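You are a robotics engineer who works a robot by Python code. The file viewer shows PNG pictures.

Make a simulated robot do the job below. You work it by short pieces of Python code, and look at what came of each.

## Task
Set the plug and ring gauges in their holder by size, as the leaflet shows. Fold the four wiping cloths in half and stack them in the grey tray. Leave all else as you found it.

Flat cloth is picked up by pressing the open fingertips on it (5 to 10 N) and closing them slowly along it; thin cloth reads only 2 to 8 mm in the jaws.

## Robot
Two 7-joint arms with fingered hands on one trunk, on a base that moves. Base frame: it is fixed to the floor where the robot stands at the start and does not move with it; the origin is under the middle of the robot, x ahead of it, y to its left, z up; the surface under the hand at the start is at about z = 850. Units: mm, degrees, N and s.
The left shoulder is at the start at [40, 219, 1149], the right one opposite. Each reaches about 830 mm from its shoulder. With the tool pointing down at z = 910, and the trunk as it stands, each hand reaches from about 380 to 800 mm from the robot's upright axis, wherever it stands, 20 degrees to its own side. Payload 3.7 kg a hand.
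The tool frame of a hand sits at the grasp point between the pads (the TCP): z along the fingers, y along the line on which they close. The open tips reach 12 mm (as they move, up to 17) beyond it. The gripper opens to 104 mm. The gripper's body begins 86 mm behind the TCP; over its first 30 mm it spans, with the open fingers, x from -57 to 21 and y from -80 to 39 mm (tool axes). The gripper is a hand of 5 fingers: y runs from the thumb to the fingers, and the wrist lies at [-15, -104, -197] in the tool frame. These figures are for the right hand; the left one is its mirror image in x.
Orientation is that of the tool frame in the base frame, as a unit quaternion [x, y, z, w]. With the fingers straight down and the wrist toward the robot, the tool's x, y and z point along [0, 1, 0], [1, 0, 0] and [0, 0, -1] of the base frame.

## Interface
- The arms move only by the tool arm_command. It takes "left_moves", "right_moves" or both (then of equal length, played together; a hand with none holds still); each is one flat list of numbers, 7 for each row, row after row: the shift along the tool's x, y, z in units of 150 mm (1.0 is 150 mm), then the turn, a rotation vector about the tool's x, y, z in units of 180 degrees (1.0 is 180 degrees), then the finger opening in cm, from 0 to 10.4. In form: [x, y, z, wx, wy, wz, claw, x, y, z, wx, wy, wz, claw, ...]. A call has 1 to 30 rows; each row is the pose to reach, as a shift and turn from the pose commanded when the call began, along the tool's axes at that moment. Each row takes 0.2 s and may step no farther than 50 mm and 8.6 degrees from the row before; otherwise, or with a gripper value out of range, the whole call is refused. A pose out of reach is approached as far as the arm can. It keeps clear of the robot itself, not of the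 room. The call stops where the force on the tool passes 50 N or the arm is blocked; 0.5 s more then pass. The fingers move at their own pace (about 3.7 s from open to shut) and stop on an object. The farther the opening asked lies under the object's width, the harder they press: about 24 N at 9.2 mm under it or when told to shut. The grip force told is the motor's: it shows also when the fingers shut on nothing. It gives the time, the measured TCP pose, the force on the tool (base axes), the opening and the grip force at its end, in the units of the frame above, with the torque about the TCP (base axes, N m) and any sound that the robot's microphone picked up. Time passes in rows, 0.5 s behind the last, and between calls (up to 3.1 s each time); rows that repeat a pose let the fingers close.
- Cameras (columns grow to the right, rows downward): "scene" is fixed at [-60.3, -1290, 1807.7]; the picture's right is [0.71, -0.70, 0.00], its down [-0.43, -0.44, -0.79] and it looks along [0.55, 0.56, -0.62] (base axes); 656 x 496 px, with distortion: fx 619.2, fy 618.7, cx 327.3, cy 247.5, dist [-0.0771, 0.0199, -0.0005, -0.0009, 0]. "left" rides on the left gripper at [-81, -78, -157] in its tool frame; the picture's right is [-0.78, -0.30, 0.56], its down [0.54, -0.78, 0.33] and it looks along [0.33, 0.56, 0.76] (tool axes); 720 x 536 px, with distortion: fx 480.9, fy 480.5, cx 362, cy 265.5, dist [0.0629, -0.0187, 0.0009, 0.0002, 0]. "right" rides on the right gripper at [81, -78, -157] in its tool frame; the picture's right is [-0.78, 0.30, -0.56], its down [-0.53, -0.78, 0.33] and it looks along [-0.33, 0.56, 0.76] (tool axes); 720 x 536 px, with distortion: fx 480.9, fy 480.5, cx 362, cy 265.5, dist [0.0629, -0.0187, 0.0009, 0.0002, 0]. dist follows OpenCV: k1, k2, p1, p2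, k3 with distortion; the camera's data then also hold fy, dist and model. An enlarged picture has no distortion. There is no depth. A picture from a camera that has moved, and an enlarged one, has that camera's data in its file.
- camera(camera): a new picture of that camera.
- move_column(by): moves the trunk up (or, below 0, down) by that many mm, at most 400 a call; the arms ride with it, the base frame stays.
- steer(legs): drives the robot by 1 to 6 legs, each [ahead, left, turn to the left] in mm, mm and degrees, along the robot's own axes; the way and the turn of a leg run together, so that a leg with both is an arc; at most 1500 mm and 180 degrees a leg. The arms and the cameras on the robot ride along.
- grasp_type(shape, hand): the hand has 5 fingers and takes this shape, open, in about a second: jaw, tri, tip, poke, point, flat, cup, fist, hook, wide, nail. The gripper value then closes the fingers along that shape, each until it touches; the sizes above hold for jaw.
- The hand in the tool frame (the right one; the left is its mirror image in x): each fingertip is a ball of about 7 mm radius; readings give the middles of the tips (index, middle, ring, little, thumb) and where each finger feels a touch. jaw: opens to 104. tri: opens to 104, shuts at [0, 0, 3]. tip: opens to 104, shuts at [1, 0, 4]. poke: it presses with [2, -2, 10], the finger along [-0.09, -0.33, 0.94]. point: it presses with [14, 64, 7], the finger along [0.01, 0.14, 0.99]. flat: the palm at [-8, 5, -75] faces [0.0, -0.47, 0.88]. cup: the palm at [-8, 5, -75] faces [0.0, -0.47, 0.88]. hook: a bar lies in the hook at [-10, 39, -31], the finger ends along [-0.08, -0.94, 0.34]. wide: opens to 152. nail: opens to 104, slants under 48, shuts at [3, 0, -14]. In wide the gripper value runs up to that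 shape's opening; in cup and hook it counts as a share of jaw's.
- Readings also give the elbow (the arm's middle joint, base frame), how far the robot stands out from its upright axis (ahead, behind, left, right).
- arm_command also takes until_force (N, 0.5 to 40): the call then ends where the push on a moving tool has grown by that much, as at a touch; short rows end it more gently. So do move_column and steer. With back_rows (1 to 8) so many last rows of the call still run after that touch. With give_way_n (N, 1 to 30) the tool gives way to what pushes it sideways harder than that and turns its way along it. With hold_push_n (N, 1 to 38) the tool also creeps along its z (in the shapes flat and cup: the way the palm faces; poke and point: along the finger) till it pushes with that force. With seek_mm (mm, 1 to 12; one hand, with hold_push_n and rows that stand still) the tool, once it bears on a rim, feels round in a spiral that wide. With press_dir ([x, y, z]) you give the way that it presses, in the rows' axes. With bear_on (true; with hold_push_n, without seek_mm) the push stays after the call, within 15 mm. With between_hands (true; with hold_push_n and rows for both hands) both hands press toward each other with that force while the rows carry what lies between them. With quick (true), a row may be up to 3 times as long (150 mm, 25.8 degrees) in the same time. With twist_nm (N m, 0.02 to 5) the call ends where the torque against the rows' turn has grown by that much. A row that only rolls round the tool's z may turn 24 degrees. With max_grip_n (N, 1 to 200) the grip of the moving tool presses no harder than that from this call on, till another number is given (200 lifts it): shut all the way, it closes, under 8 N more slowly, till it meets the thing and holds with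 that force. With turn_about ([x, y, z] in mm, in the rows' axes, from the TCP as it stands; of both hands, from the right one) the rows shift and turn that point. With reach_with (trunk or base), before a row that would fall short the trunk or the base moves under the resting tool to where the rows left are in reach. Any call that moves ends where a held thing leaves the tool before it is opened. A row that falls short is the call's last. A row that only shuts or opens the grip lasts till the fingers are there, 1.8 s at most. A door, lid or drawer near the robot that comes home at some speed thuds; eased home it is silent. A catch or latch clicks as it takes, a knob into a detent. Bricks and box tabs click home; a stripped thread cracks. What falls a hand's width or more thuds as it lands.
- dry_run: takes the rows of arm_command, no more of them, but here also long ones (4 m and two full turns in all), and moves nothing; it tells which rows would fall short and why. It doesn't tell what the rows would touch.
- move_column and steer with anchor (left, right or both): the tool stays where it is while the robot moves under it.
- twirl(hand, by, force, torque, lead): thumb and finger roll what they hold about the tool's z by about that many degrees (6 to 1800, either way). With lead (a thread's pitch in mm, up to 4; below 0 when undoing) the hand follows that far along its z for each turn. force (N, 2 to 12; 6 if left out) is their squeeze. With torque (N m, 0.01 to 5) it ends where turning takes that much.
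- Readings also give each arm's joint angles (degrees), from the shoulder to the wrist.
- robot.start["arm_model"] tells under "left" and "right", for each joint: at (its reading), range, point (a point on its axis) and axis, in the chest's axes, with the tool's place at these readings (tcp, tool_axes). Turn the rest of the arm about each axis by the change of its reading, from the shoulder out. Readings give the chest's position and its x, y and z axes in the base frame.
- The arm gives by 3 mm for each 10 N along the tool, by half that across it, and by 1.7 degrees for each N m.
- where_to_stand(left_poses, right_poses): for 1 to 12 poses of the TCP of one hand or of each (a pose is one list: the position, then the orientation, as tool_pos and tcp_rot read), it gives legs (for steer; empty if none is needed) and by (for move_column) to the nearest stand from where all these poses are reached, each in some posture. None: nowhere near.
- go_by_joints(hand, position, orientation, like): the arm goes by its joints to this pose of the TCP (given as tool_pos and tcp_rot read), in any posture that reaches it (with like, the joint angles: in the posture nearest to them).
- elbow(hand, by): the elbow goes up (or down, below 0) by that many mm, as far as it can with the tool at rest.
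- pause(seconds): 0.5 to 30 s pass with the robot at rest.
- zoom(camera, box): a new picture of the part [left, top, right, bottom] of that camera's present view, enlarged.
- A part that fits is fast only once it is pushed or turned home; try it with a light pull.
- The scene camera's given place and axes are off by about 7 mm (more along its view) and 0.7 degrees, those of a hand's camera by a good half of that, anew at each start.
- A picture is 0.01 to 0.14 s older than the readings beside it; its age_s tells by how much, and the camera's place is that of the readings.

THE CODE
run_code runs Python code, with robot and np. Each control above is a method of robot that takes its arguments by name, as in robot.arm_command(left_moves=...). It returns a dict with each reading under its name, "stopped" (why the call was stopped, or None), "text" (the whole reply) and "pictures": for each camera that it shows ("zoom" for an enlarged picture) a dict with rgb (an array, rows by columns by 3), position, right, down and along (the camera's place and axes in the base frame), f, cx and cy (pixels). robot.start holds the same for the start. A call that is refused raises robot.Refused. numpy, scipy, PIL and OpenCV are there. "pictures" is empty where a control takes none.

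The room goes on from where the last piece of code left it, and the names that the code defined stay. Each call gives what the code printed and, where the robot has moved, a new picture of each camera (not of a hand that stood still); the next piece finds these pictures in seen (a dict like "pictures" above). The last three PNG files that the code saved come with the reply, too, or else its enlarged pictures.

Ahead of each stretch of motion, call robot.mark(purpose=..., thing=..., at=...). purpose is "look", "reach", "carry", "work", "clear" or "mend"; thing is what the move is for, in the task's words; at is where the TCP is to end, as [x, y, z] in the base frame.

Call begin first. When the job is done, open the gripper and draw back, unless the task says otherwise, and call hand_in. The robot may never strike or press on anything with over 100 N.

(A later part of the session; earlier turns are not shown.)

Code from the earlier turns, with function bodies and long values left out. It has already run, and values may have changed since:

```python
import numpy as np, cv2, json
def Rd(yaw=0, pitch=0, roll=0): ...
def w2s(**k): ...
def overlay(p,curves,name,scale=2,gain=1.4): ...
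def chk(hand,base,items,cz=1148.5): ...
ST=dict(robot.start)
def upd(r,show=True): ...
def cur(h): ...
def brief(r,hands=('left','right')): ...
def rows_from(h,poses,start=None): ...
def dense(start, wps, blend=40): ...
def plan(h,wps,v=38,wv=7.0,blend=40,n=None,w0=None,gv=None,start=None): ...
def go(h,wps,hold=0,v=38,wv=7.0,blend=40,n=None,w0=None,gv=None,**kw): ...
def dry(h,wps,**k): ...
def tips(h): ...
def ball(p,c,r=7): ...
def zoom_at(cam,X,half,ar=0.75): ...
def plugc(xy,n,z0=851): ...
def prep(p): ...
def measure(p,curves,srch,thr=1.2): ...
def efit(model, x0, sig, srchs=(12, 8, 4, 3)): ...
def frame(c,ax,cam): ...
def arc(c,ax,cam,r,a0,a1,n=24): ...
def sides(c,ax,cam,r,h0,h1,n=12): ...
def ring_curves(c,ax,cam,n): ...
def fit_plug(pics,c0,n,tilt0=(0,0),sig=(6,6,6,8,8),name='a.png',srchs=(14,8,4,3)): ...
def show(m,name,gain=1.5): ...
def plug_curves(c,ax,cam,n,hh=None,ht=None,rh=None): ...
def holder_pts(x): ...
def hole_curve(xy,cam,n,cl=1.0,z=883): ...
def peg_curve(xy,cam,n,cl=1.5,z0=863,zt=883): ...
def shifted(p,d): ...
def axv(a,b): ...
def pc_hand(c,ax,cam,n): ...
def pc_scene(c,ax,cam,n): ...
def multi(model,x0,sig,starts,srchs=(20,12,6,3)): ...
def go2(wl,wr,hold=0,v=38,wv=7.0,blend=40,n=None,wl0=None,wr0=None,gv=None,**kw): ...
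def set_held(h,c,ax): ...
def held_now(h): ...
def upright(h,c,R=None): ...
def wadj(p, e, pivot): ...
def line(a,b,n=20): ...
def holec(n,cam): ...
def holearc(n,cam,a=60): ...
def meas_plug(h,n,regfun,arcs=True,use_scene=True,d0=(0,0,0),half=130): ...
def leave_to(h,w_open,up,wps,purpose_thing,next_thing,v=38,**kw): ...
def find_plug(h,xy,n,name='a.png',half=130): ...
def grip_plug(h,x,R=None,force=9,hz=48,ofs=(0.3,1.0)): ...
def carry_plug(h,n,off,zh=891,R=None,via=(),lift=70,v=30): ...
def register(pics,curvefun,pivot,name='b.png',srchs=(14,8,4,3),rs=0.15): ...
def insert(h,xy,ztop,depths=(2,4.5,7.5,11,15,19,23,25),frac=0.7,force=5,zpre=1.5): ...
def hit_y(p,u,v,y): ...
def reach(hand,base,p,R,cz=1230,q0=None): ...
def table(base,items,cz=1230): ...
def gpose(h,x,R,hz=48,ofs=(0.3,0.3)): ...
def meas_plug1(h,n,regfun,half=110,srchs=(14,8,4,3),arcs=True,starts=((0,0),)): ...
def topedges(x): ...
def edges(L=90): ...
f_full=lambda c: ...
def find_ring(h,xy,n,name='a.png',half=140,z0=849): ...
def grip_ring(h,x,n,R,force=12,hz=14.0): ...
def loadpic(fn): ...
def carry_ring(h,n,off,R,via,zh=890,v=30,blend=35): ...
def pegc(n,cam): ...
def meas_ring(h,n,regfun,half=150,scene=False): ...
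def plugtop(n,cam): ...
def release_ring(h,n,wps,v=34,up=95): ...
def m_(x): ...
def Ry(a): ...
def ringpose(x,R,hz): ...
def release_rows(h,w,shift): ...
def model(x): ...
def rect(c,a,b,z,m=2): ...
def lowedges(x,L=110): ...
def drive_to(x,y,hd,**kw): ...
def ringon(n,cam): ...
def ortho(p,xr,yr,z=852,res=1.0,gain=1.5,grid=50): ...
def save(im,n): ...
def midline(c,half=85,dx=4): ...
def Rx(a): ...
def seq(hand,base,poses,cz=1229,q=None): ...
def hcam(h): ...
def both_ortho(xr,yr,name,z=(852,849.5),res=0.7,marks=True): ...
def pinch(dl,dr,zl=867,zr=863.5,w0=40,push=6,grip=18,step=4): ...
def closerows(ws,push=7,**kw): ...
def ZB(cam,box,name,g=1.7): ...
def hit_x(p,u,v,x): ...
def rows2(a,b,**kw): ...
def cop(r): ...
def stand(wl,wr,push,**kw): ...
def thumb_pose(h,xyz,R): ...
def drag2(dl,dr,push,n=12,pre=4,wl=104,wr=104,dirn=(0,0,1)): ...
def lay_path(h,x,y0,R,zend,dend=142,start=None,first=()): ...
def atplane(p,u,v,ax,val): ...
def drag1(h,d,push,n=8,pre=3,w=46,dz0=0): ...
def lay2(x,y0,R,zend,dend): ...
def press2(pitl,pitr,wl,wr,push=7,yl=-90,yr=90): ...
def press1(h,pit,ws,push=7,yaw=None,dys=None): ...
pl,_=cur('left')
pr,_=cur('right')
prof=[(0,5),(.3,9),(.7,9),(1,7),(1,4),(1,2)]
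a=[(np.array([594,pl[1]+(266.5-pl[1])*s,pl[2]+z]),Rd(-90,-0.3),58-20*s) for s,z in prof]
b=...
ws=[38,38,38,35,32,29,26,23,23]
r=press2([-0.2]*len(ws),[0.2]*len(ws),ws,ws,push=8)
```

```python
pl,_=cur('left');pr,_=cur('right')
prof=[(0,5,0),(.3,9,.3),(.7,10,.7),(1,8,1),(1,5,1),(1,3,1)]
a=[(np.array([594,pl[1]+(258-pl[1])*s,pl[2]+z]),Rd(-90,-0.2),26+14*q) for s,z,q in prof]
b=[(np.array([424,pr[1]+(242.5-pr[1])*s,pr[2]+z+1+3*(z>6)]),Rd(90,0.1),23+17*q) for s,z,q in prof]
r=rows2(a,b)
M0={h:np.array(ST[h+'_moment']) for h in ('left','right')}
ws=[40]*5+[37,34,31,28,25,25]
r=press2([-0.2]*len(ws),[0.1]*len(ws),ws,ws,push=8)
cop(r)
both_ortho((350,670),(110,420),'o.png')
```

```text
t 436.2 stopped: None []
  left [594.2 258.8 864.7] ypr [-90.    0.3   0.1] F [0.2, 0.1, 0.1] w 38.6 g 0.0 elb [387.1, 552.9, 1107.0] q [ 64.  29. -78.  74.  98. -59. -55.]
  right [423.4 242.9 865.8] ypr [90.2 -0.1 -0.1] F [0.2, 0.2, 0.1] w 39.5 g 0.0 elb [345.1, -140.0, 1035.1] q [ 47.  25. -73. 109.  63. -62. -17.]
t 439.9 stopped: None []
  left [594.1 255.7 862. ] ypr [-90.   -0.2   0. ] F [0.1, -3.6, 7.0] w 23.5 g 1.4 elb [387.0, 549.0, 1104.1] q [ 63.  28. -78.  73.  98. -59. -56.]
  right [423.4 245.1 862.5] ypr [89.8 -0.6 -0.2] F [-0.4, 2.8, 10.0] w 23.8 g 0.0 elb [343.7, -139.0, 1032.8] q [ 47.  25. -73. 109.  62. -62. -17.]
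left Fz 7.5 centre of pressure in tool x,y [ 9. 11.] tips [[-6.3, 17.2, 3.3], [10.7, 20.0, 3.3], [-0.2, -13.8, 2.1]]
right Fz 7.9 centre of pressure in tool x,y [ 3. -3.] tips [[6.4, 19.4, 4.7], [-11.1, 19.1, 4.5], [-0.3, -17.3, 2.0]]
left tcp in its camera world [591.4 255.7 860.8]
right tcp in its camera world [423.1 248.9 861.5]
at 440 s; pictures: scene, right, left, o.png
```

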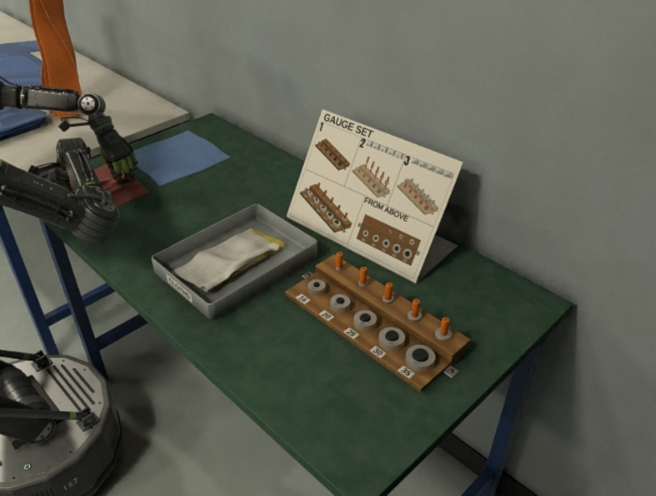

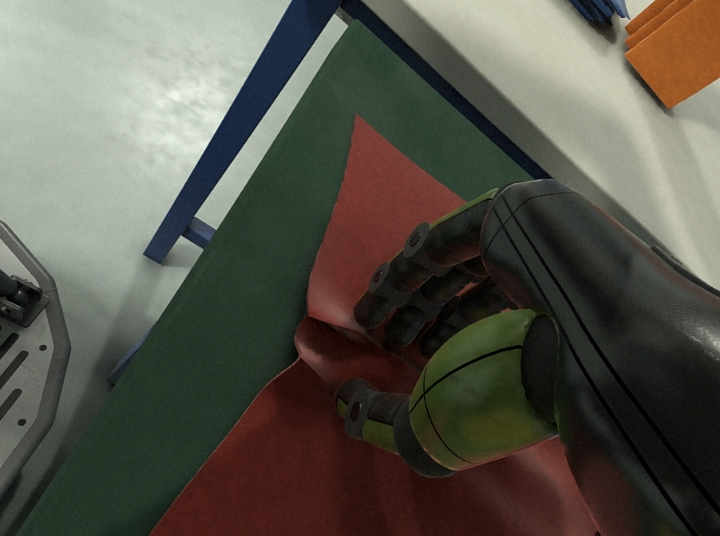

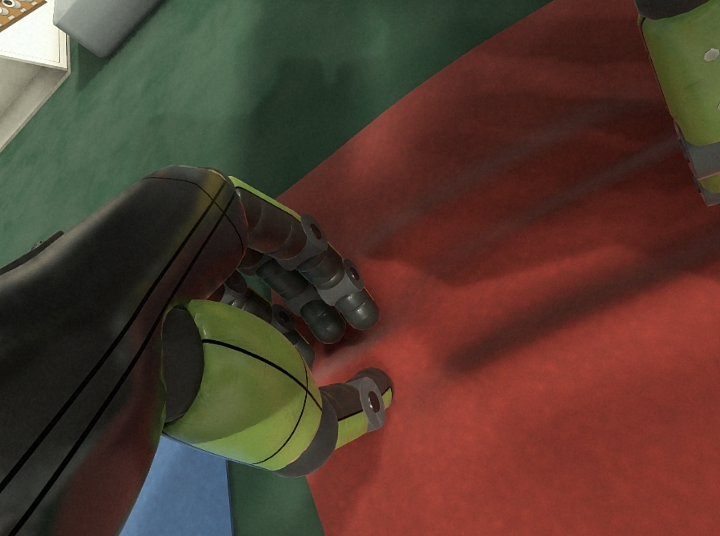

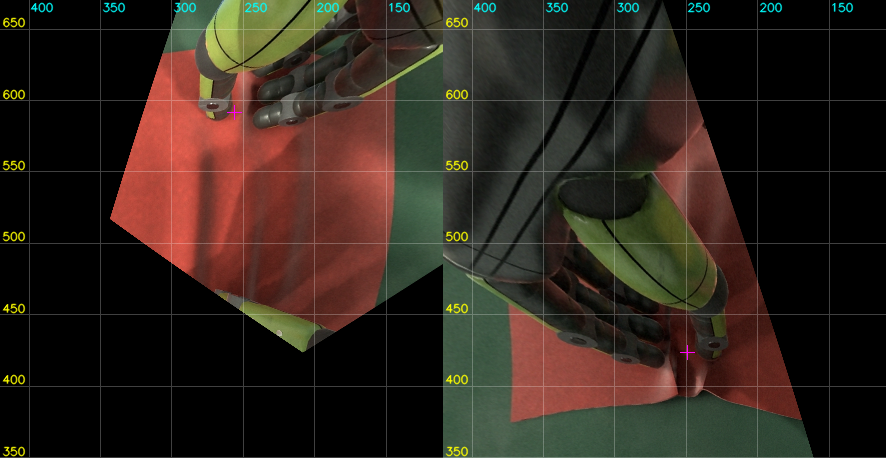

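```python
z1=ZB('right',[260,280,440,415],'a.png',2.6)
z3=ZB('left',[290,270,490,420],'c.png',1.7)
z2=ZB('scene',[80,150,160,210],'b.png',2.2)
```

```text
at 440 s; pictures: a.png, c.png, b.png
```

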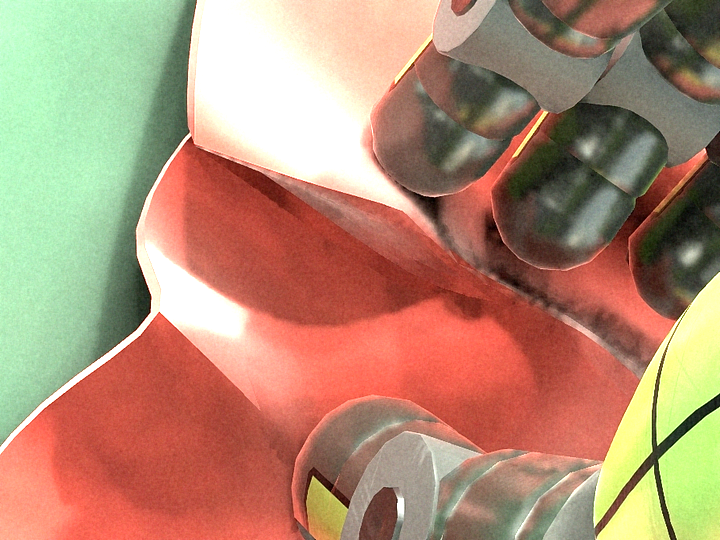

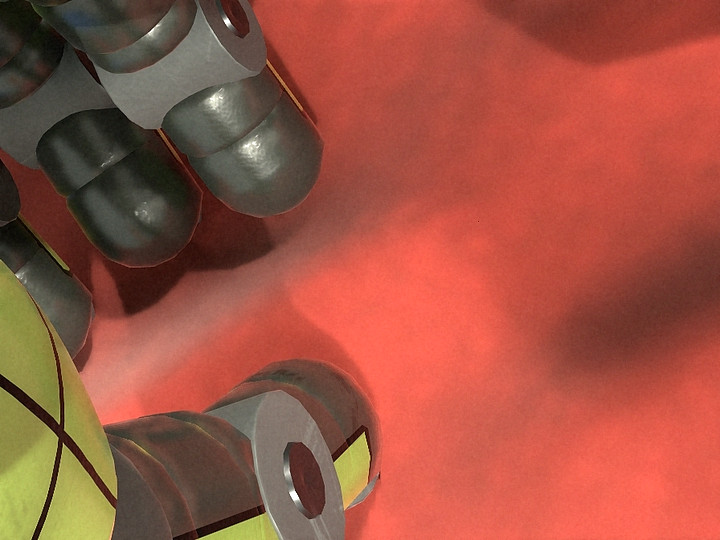

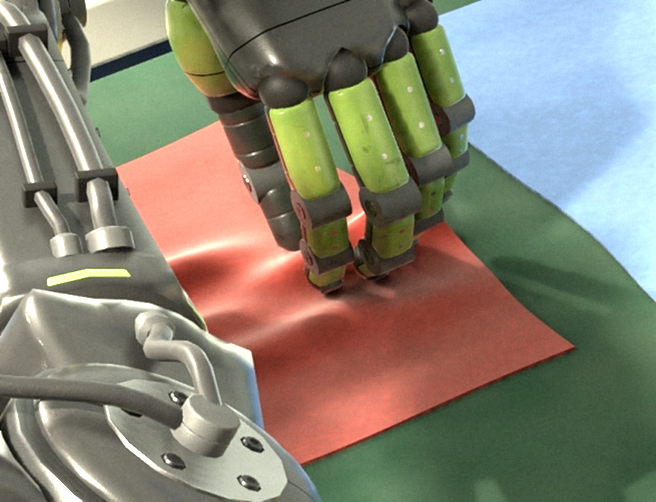

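```python
pl,_=cur('left')
prof=[(0,5,0),(.3,11,.3),(.7,13,.7),(1,10,1),(1,6,1),(1,3,1)]
a=[(np.array([594,pl[1]+(277.5-pl[1])*s,pl[2]+z]),Rd(-90,-0.2),24+19*q) for s,z,q in prof]
r=brief(robot.arm_command(left_moves=rows_from('left',a)),('left',))
ws=[43]*4+[39,35,31,27,24,24]
r=press1('left',[-0.2]*len(ws),ws,push=8)
cop(r)
both_ortho((350,670),(110,420),'o.png')
```

```text
t 441.8 stopped: None []
  left [593.4 281.7 862.8] ypr [-90.    0.5   0. ] F [0.2, 0.8, 3.8] w 43.1 g 0.0 elb [380.1, 564.0, 1106.0] q [ 63.  31. -77.  74.  98. -60. -58.]
t 444.8 stopped: stopped in row 10 (left hand): the held thing left the tool; the commanded pose is now the measured one []
  left [594.5 277.4 863. ] ypr [-89.9  -0.3  -0.1] F [-0.3, -0.3, 0.5] w 24.1 g 0.0 elb [380.1, 562.9, 1103.9] q [ 63.  31. -76.  74.  99. -60. -58.]
left Fz 7.5 centre of pressure in tool x,y [12.  0.] tips [[-6.4, 19.1, 3.4], [10.8, 18.5, 2.8], [-0.1, -19.0, 2.9]]
right Fz 8.4 centre of pressure in tool x,y [-1.  5.] tips [[5.8, 17.9, 4.1], [-10.7, 16.9, 4.1], [1.1, -17.0, 1.9]]
left tcp in its camera world [591.8 277.4 861.8]
right tcp in its camera world [424.7 249.6 861.9]
at 445 s; pictures: scene, left, o.png
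```

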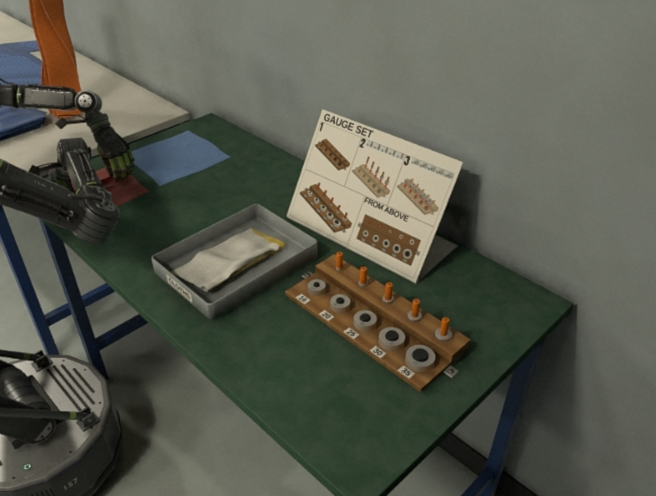

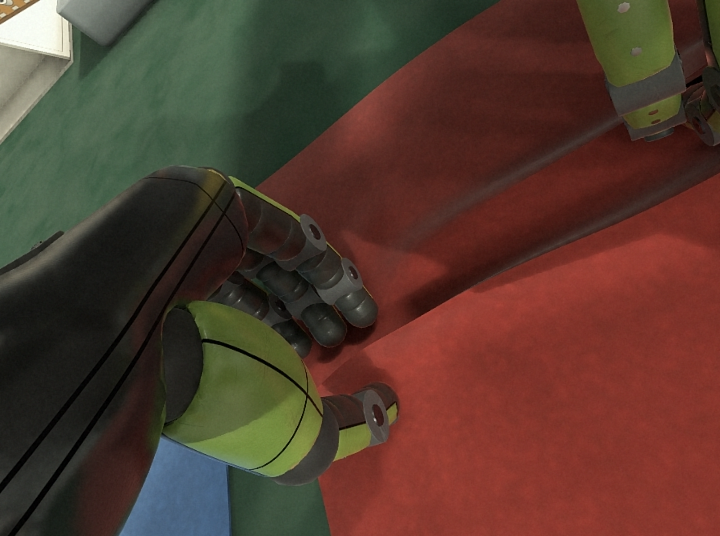

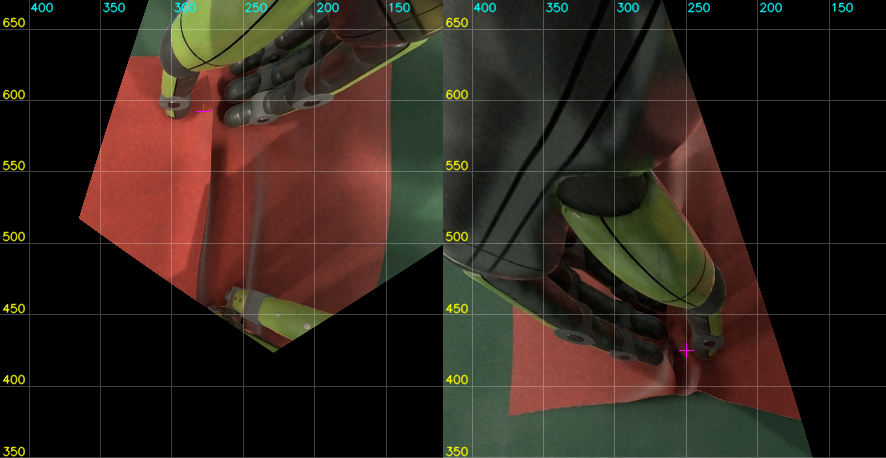

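```python
pl,_=cur('left');pr,_=cur('right')
ws=[24,20,16,12,8,4,0,0,0]
a=[(pl+[0,1.0*(24-w)/24,-0.7],Rd(-90,0.5),w) for w in ws];b=[(pr+[0,5*(24-w)/24,-0.7],Rd(90,0.7),w) for w in ws]
r=rows2(a,b,hold_push_n=6)
print(r['left_fingertips'],r['right_fingertips'])
both_ortho((350,670),(110,420),'o.png')
z1=ZB('right',[240,260,440,410],'a.png',2.2)
```

```text
t 447.9 stopped: None []
  left [593.7 276.8 863.3] ypr [-90.1  -0.6   0. ] F [-2.7, -1.8, 6.3] w 5.3 g 24.2 elb [379.0, 562.9, 1104.0] q [ 62.  31. -76.  74.  99. -60. -59.]
  right [425.  250.6 862.1] ypr [90.  -1.  -0.3] F [2.7, 0.1, 6.1] w 7.3 g 24.5 elb [345.1, -134.9, 1031.0] q [ 47.  24. -73. 108.  62. -61. -18.]
[[-4.9, 12.3, 4.3], [10.7, 9.5, 3.5], [28.7, 5.6, 1.4], [42.9, 7.2, -12.4], [-1.5, 0.0, 0.0]] [[6.0, 13.5, 3.4], [-11.1, 9.1, 2.5], [-27.0, 5.3, 1.2], [-42.7, 8.1, -12.6], [0.8, -2.8, 0.2]]
left tcp in its camera world [591.  276.8 862.1]
right tcp in its camera world [424.7 254.4 861.2]
at 448 s; pictures: scene, right, left, o.png, a.png
```

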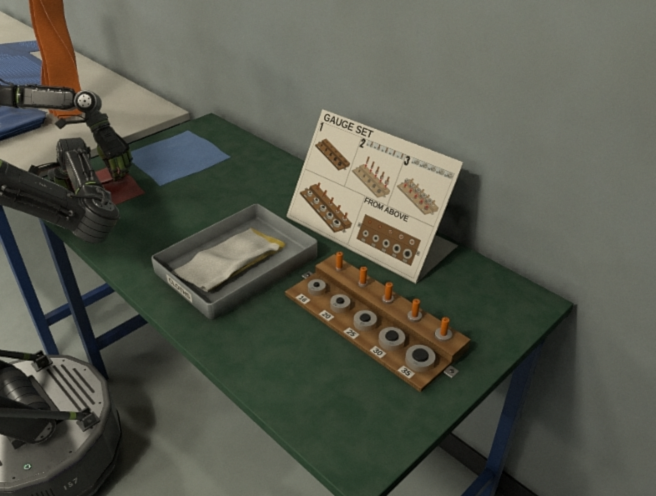

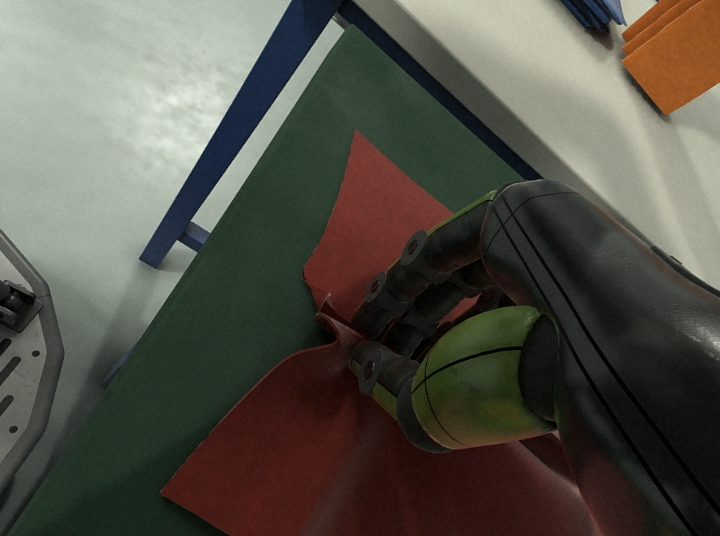

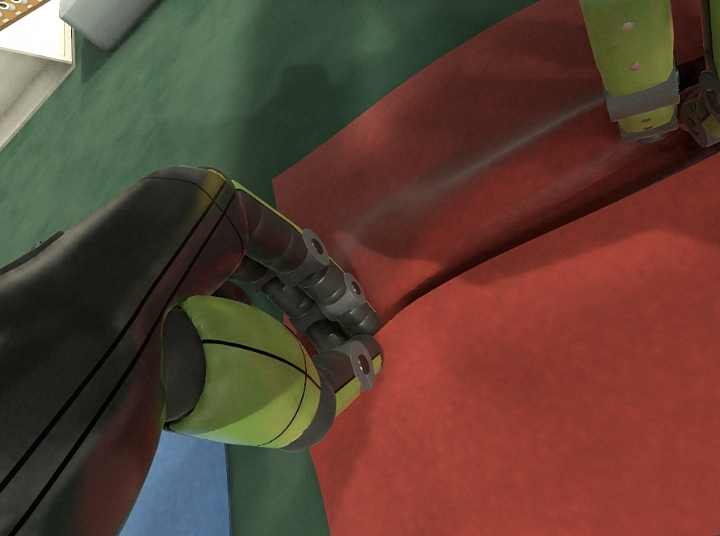

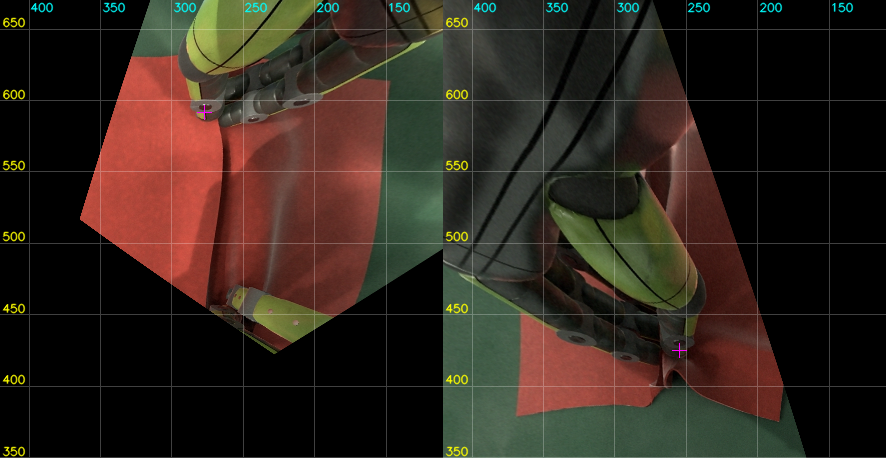

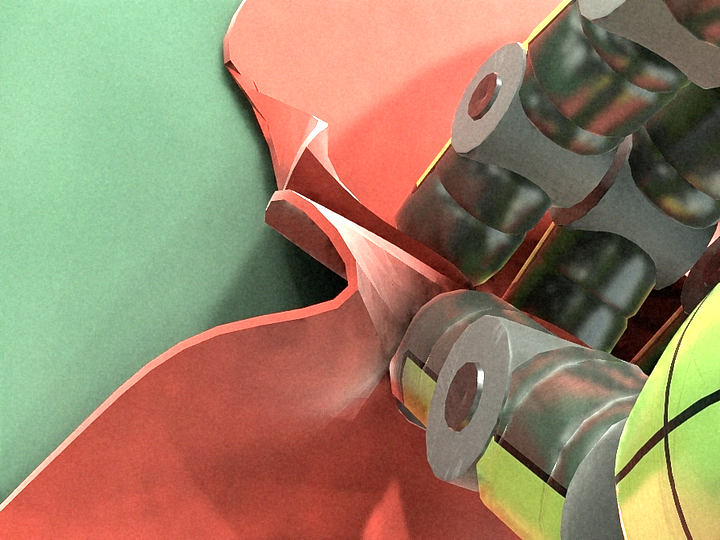

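```python
pr,_=cur('right')
prof=[(8,0,2),(14,-1.5,3),(20,-3.5,4),(26,-5.5,4),(32,-7.5,4),(38,-9.5,4),(42,-11,4),(42,-11,4)]
b=[(pr+[0,dy,0],Rd(90,p),w) for w,dy,p in prof]
r=brief(robot.arm_command(right_moves=rows_from('right',b),hold_push_n=4),('right',))
print(tips('right').round(0))
both_ortho((350,670),(110,420),'o.png')
z1=ZB('right',[220,260,460,440],'a.png',2.0)
```

```text
t 450.1 stopped: None []
  right [423.8 237.9 861.3] ypr [89.9 -3.4  0.5] F [0.1, -0.4, 0.5] w 30.8 g 0.1 elb [334.9, -151.1, 1031.1] q [ 45.  28. -72. 109.  65. -58. -21.]
[[419. 251. 861.]
 [434. 257. 861.]
 [452. 258. 861.]
 [467. 261. 875.]
 [422. 227. 862.]]
left tcp in its camera world [591.6 277.2 862.2]
right tcp in its camera world [423.5 241.8 860.5]
at 450 s; pictures: scene, right, o.png, a.png
```

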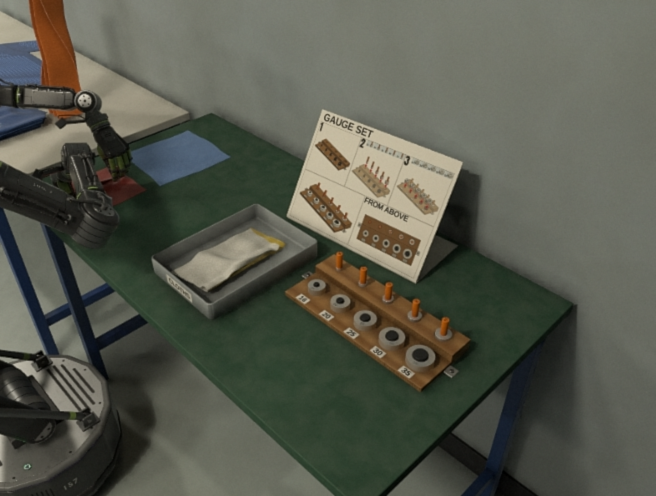

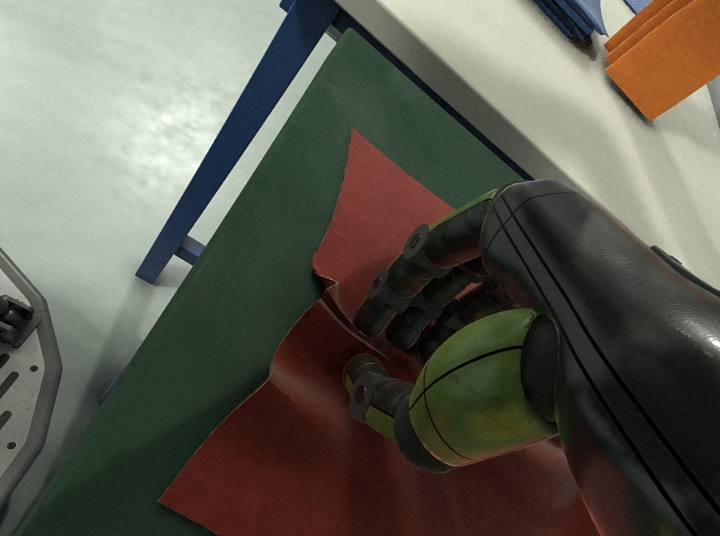

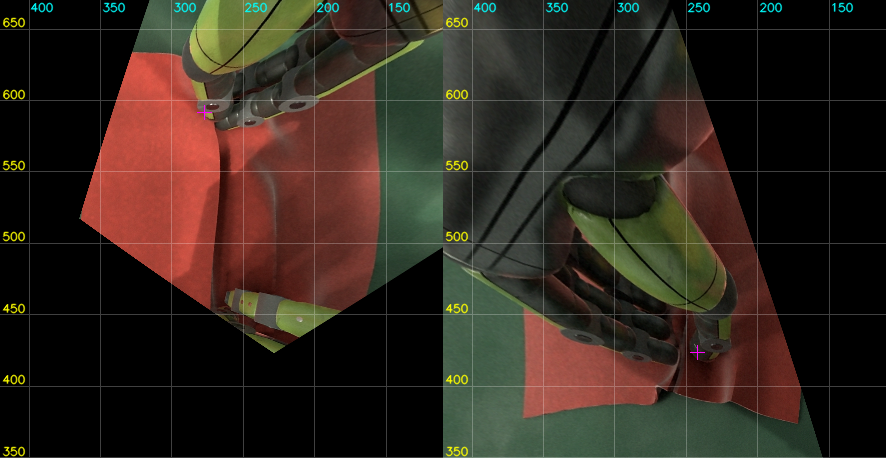

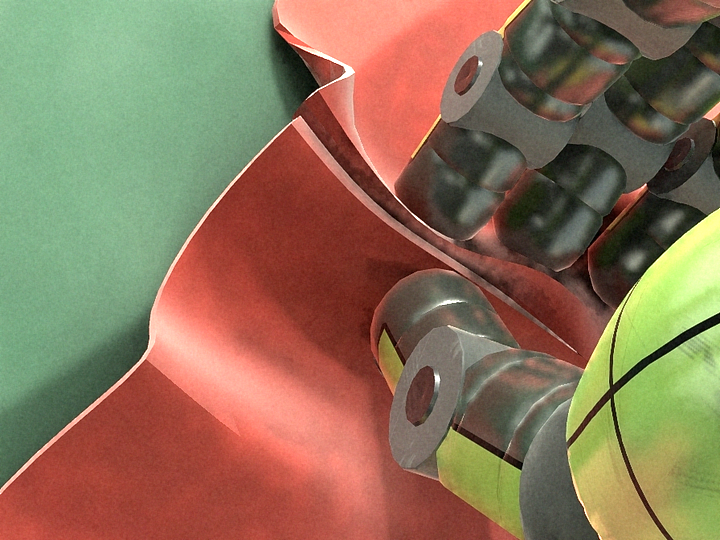

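```python
pr,_=cur('right')
Rf=Rd(90,-3)
r=go('right',[(pr+[0,0,14],Rd(90,2),40),(pr+[0,-6,30],Rd(90,0),40),([420,168,886],Rf,40),([418,162,866],Rf,40)],v=18,blend=12,w0=32)
r=drag1('right',(0,-38),3,n=9,pre=3,dz0=-2,w=40)
both_ortho((350,670),(90,400),'o.png')
```

```text
t 453.6 stopped: None []
  right [418.6 163.6 866.1] ypr [89.9  2.6 -0.1] F [0.1, 0.2, -0.1] w 38.4 g 0.1 elb [317.1, -202.0, 1054.0] q [ 46.  38. -71. 116.  68. -63. -22.]
t 456.5 stopped: None []
  right [418.8 126.1 863.6] ypr [90.   2.4 -0.2] F [-0.1, 1.8, 2.4] w 41.4 g 0.0 elb [297.1, -230.9, 1065.9] q [ 45.  45. -69. 118.  72. -61. -28.]
left tcp in its camera world [591.6 277.3 862.3]
right tcp in its camera world [418.5 129.9 862.4]
at 457 s; pictures: scene, right, o.png
```

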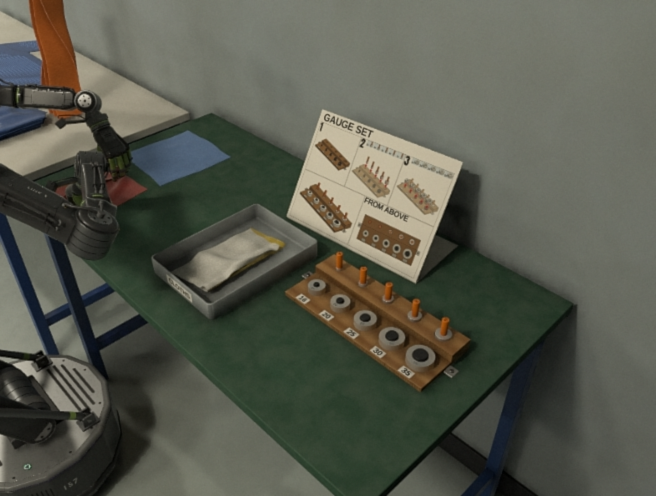

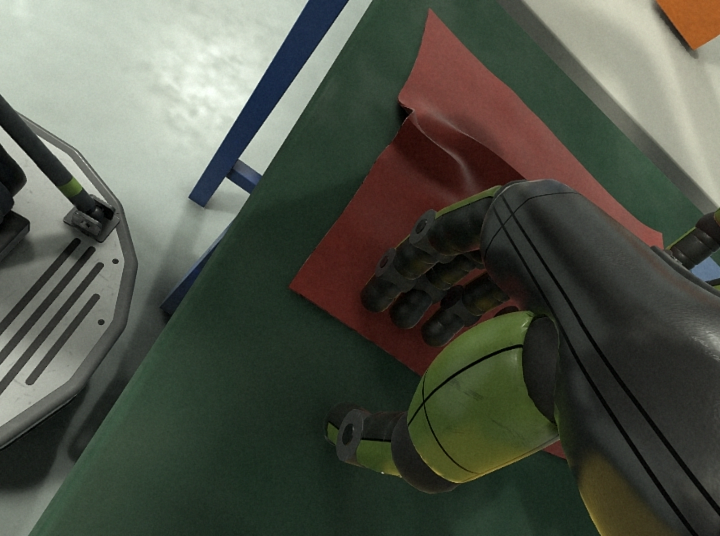

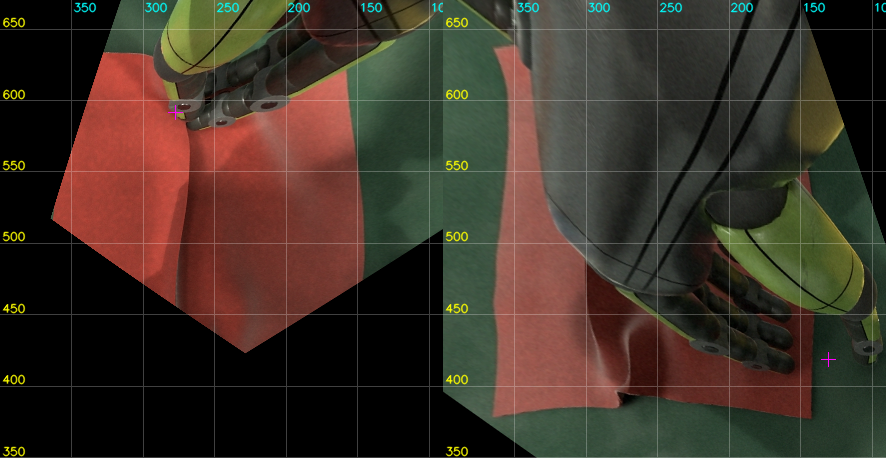

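```python
pr,_=cur('right')
r=go('right',[(pr+[0,2,22],Rf,40),([421,200,900],Rd(90,-1),44),([424,262,898],Rd(90,0),46)],v=24,blend=15)
both_ortho((350,670),(110,420),'o.png',res=0.55)
z1=ZB('right',[200,220,500,445],'a.png',1.9)
z3=ZB('left',[420,60,720,300],'c.png',1.7)
```

```text
t 458.9 stopped: None []
  right [423.7 261.7 896.5] ypr [90.   0.7  0. ] F [0.3, 0.2, 0.1] w 45.4 g 0.0 elb [361.7, -118.9, 1043.2] q [ 51.  21. -72. 110.  63. -67. -12.]
left tcp in its camera world [591.6 277.3 862.3]
right tcp in its camera world [423.4 265.5 895.5]
at 459 s; pictures: scene, right, o.png, a.png, c.png
```

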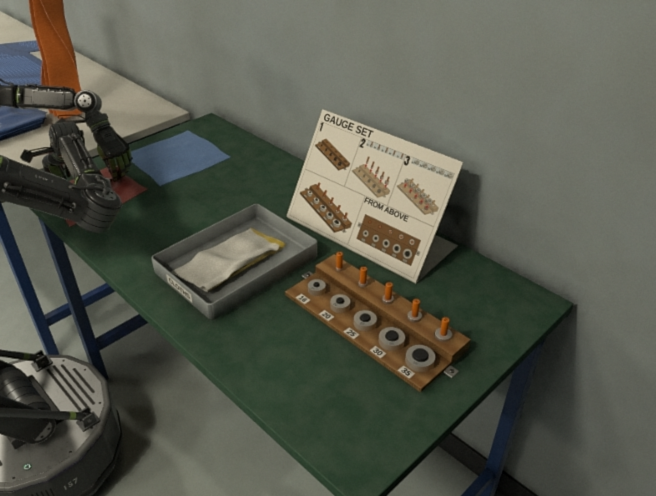

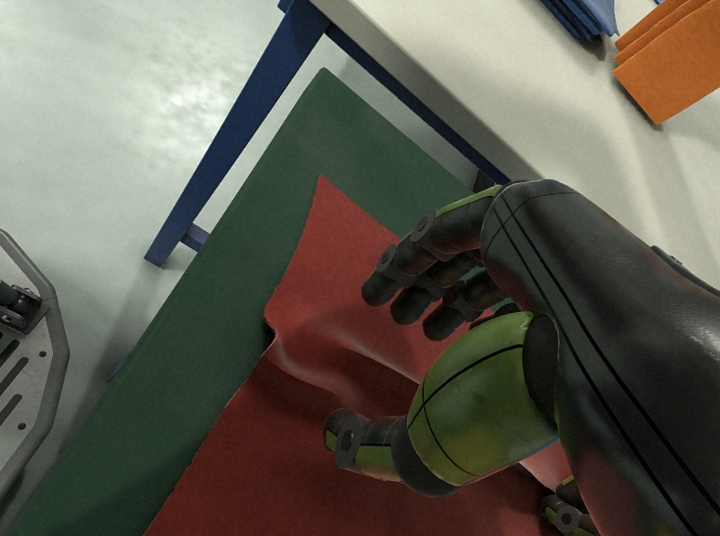

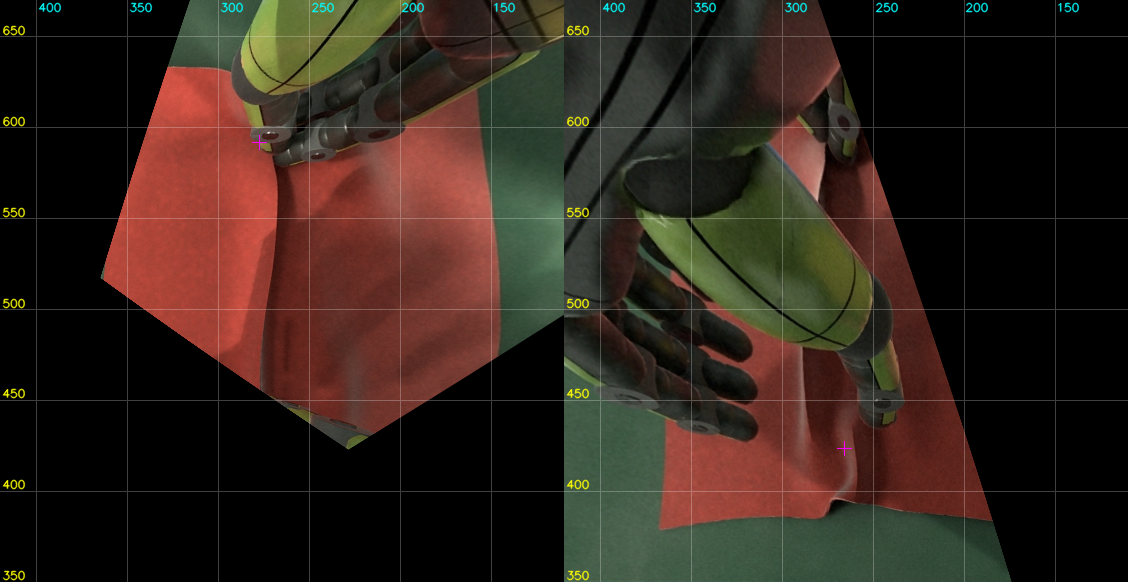

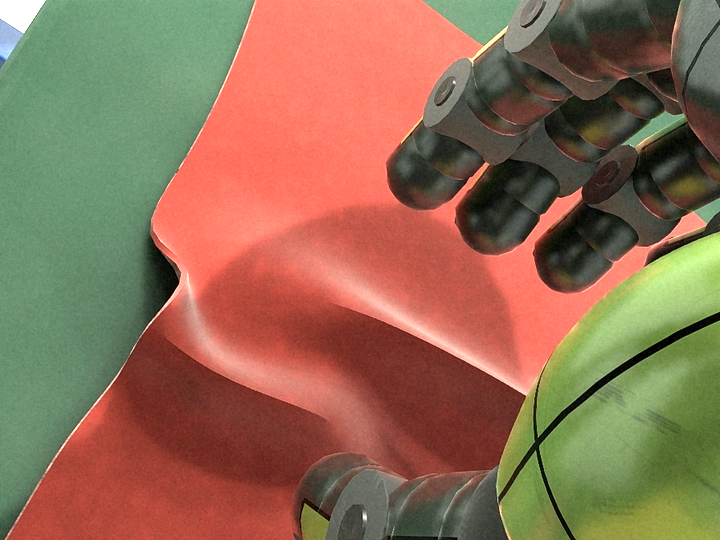

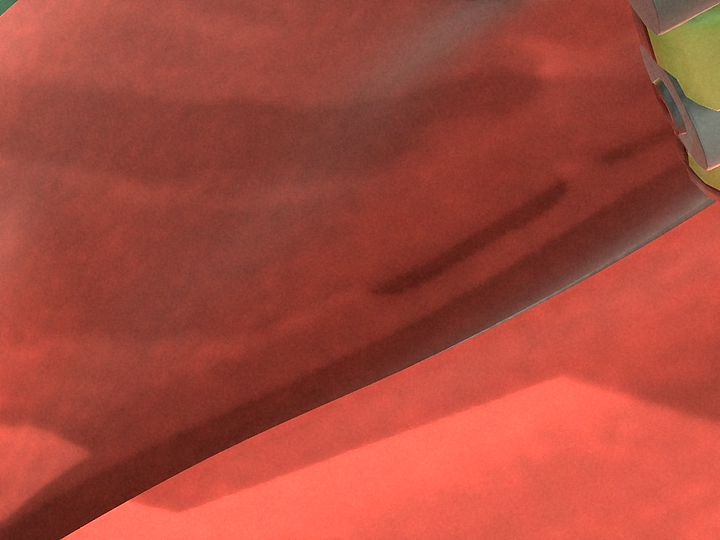

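```python
r=go('right',[([417,253.5,880],Rd(90,0.1),37),([416,253.5,865],Rd(90,0.1),37)],v=12,w0=45)
M0={h:np.array(ST[h+'_moment']) for h in ('left','right')}
ws=[37]*4+[33,29,25,21,18,18]
r=press1('right',[0.1]*len(ws),ws,push=6)
cop(r)
both_ortho((350,670),(110,420),'o.png',res=0.55)
z1=ZB('right',[220,260,460,440],'a.png',2.0)
```

```text
t 460.1 stopped: None []
  right [415.9 253.6 865.3] ypr [90.  -0.5 -0.3] F [0.1, 0.3, 0.2] w 38.1 g 0.0 elb [344.9, -131.9, 1029.1] q [ 47.  24. -73. 110.  61. -63. -15.]
t 463.6 stopped: None []
  right [416.4 255.2 862.3] ypr [90.  -0.3  0.5] F [0.3, 1.4, 6.1] w 16.2 g 1.3 elb [345.0, -130.1, 1027.9] q [ 46.  23. -73. 108.  61. -62. -16.]
left Fz 6.0 centre of pressure in tool x,y [  2. -15.] tips [[-6.8, 12.3, 4.5], [10.8, 6.6, 2.7], [-3.4, 4.0, -2.2]]
right Fz 5.7 centre of pressure in tool x,y [7. 7.] tips [[6.9, 13.6, 3.9], [-11.5, 14.8, 3.6], [1.4, -9.9, 1.2]]
left tcp in its camera world [591.5 277.3 862.3]
right tcp in its camera world [416.1 259.  861.3]
at 464 s; pictures: scene, right, o.png, a.png
```

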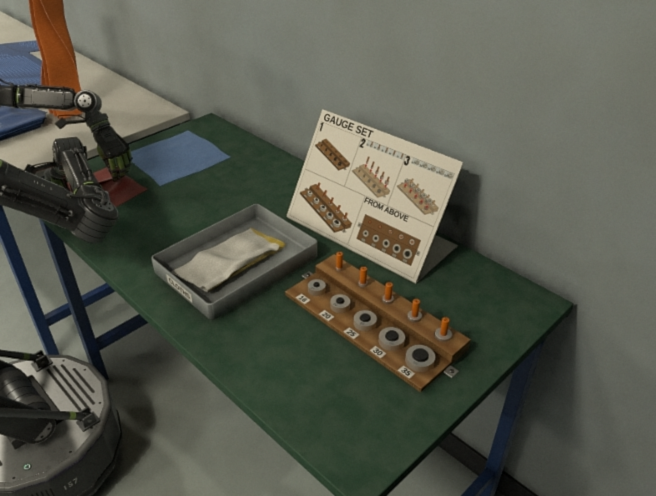

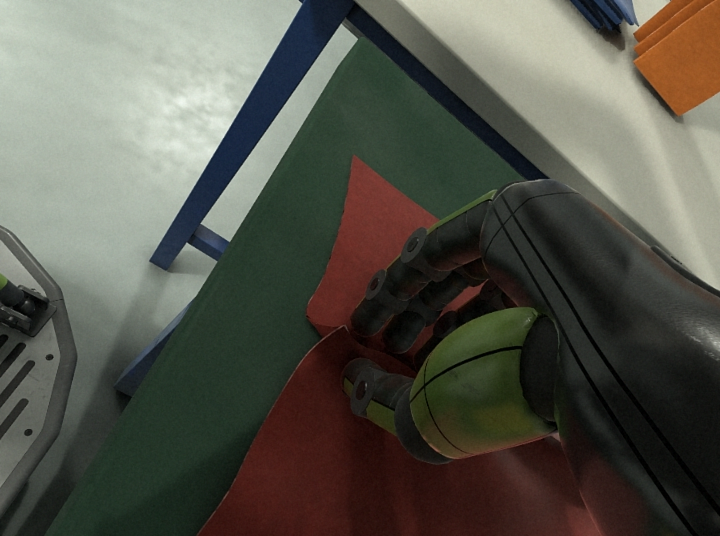

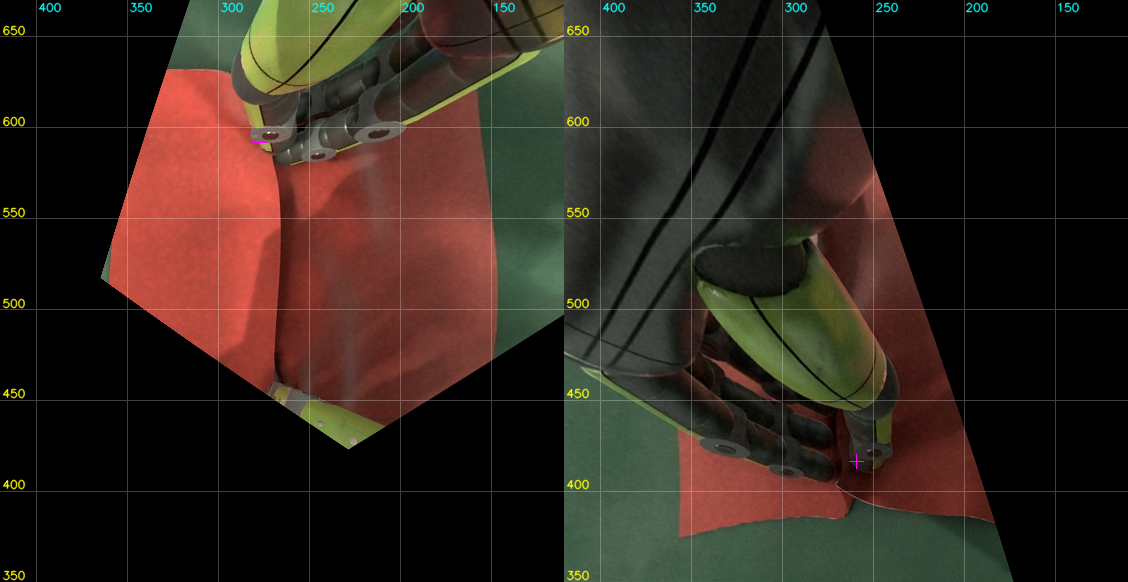

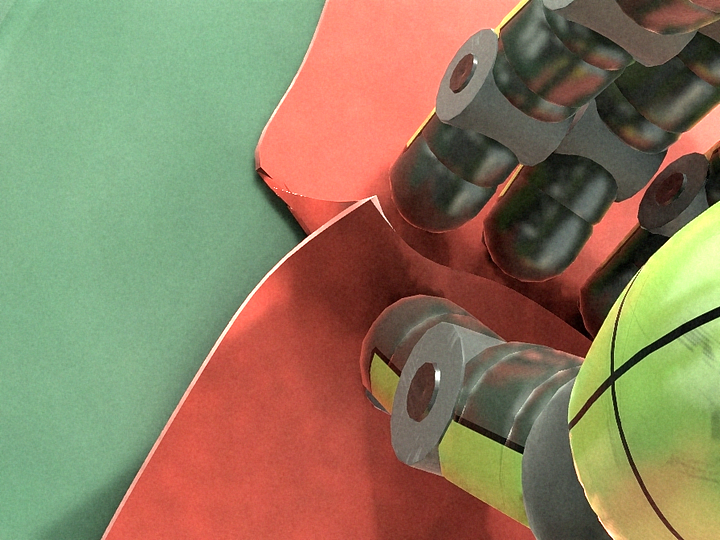

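```python
ws=[14,10,5,0,0,0]
r=press1('right',[0.6]*len(ws),ws,push=5)
print(r['right_fingertips'],r['left_fingertips'])
z1=ZB('right',[220,260,460,440],'c.png',2.0)
if r['right_width']>3 and r['right_grasp_force']>15:
    pl,_=cur('left');pr,_=cur('right')
    robot.mark(purpose='work',thing='red wiping cloth',at=[float(pl[0]),float(pl[1]),1030])
    RL0=Rd(-90,0.5);RR0=Rd(90,0.5)
    zs=[865,870,878,888,900,914,930,947,965,983,1000,1015,1026,1030]
    dyr=(pl[1]-12)-pr[1]
    a=[(np.array([pl[0]-1.2*min(1,i/4),pl[1],z]),RL0,0) for i,z in enumerate(zs)]
    b=[(np.array([pr[0]+1.0*min(1,i/4),pr[1]+dyr*i/13,z]),RR0,0) for i,z in enumerate(zs)]
    r=rows2(a,b)
    print(r['left_fingertips'],r['right_fingertips'])
    z2=ZB('scene',[40,90,200,210],'b.png',1.8)
    z1=ZB('right',[150,250,630,536],'a.png',2.0)
```

```text
t 465.4 stopped: stopped in row 6 (right hand): the held thing left the tool; the commanded pose is now the measured one []
  right [416.5 255.5 862.7] ypr [89.9 -0.7  0. ] F [1.1, 1.1, 3.7] w 0.0 g 0.0 elb [344.1, -131.1, 1027.8] q [ 46.  24. -73. 109.  61. -62. -16.]
[[6.7, 8.4, 3.7], [-11.1, 5.9, 4.1], [-28.0, 0.9, 0.8], [-42.9, 2.9, -12.0], [-0.4, -3.0, 2.8]] [[-7.1, 10.9, 4.3], [10.8, 6.6, 2.7], [28.6, 3.5, 1.2], [43.1, 5.1, -12.1], [-3.4, 4.0, -2.2]]
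at 465 s; pictures: scene, right, c.png
```

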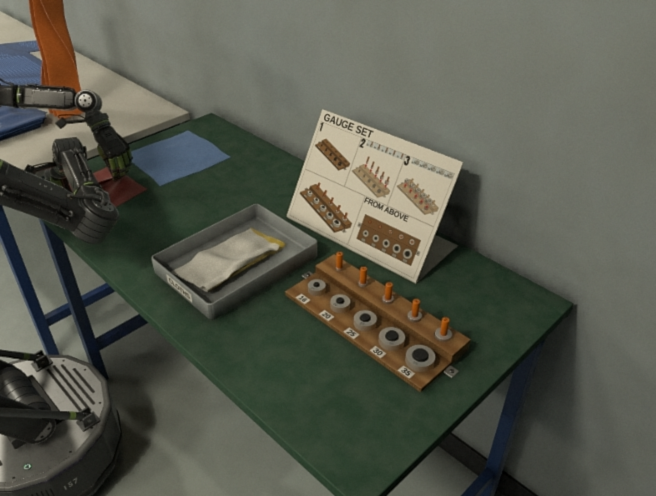

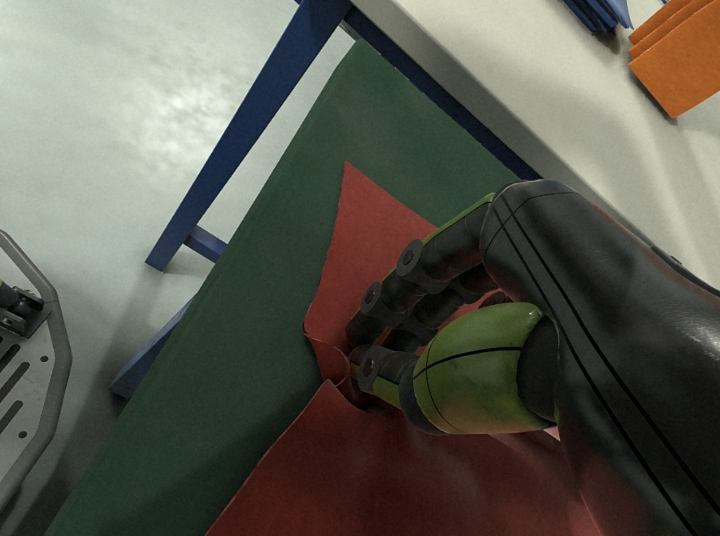

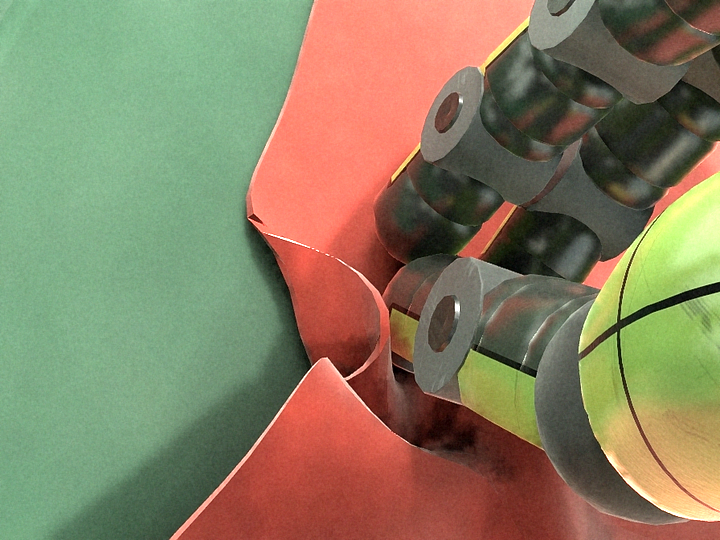

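```python
robot.mark(purpose='mend',thing='red wiping cloth',at=[432,255,864])
pr,Rr=cur('right')
b=[(pr+[dx,0,dz],Rd(90,0.3),w) for dx,dz,w in [(0,7,0),(0,18,0),(3,28,12),(8,33,26),(13,34,38),(15,34,40)]]
r=brief(robot.arm_command(right_moves=rows_from('right',b)),('right',))
both_ortho((350,670),(110,420),'o.png',res=0.55)
z1=ZB('right',[180,240,480,465],'a.png',1.9)
z3=ZB('left',[420,60,720,300],'c.png',1.7)
```

```text
t 467.8 stopped: None []
  right [430.9 254.2 894.5] ypr [89.9  0.   0. ] F [0.0, 0.4, 0.1] w 39.5 g 0.2 elb [359.1, -127.9, 1042.8] q [ 50.  23. -71. 109.  64. -66. -15.]
left tcp in its camera world [592.5 277.6 862.5]
right tcp in its camera world [430.6 258.  893.5]
at 468 s; pictures: scene, right, o.png, a.png, c.png
```

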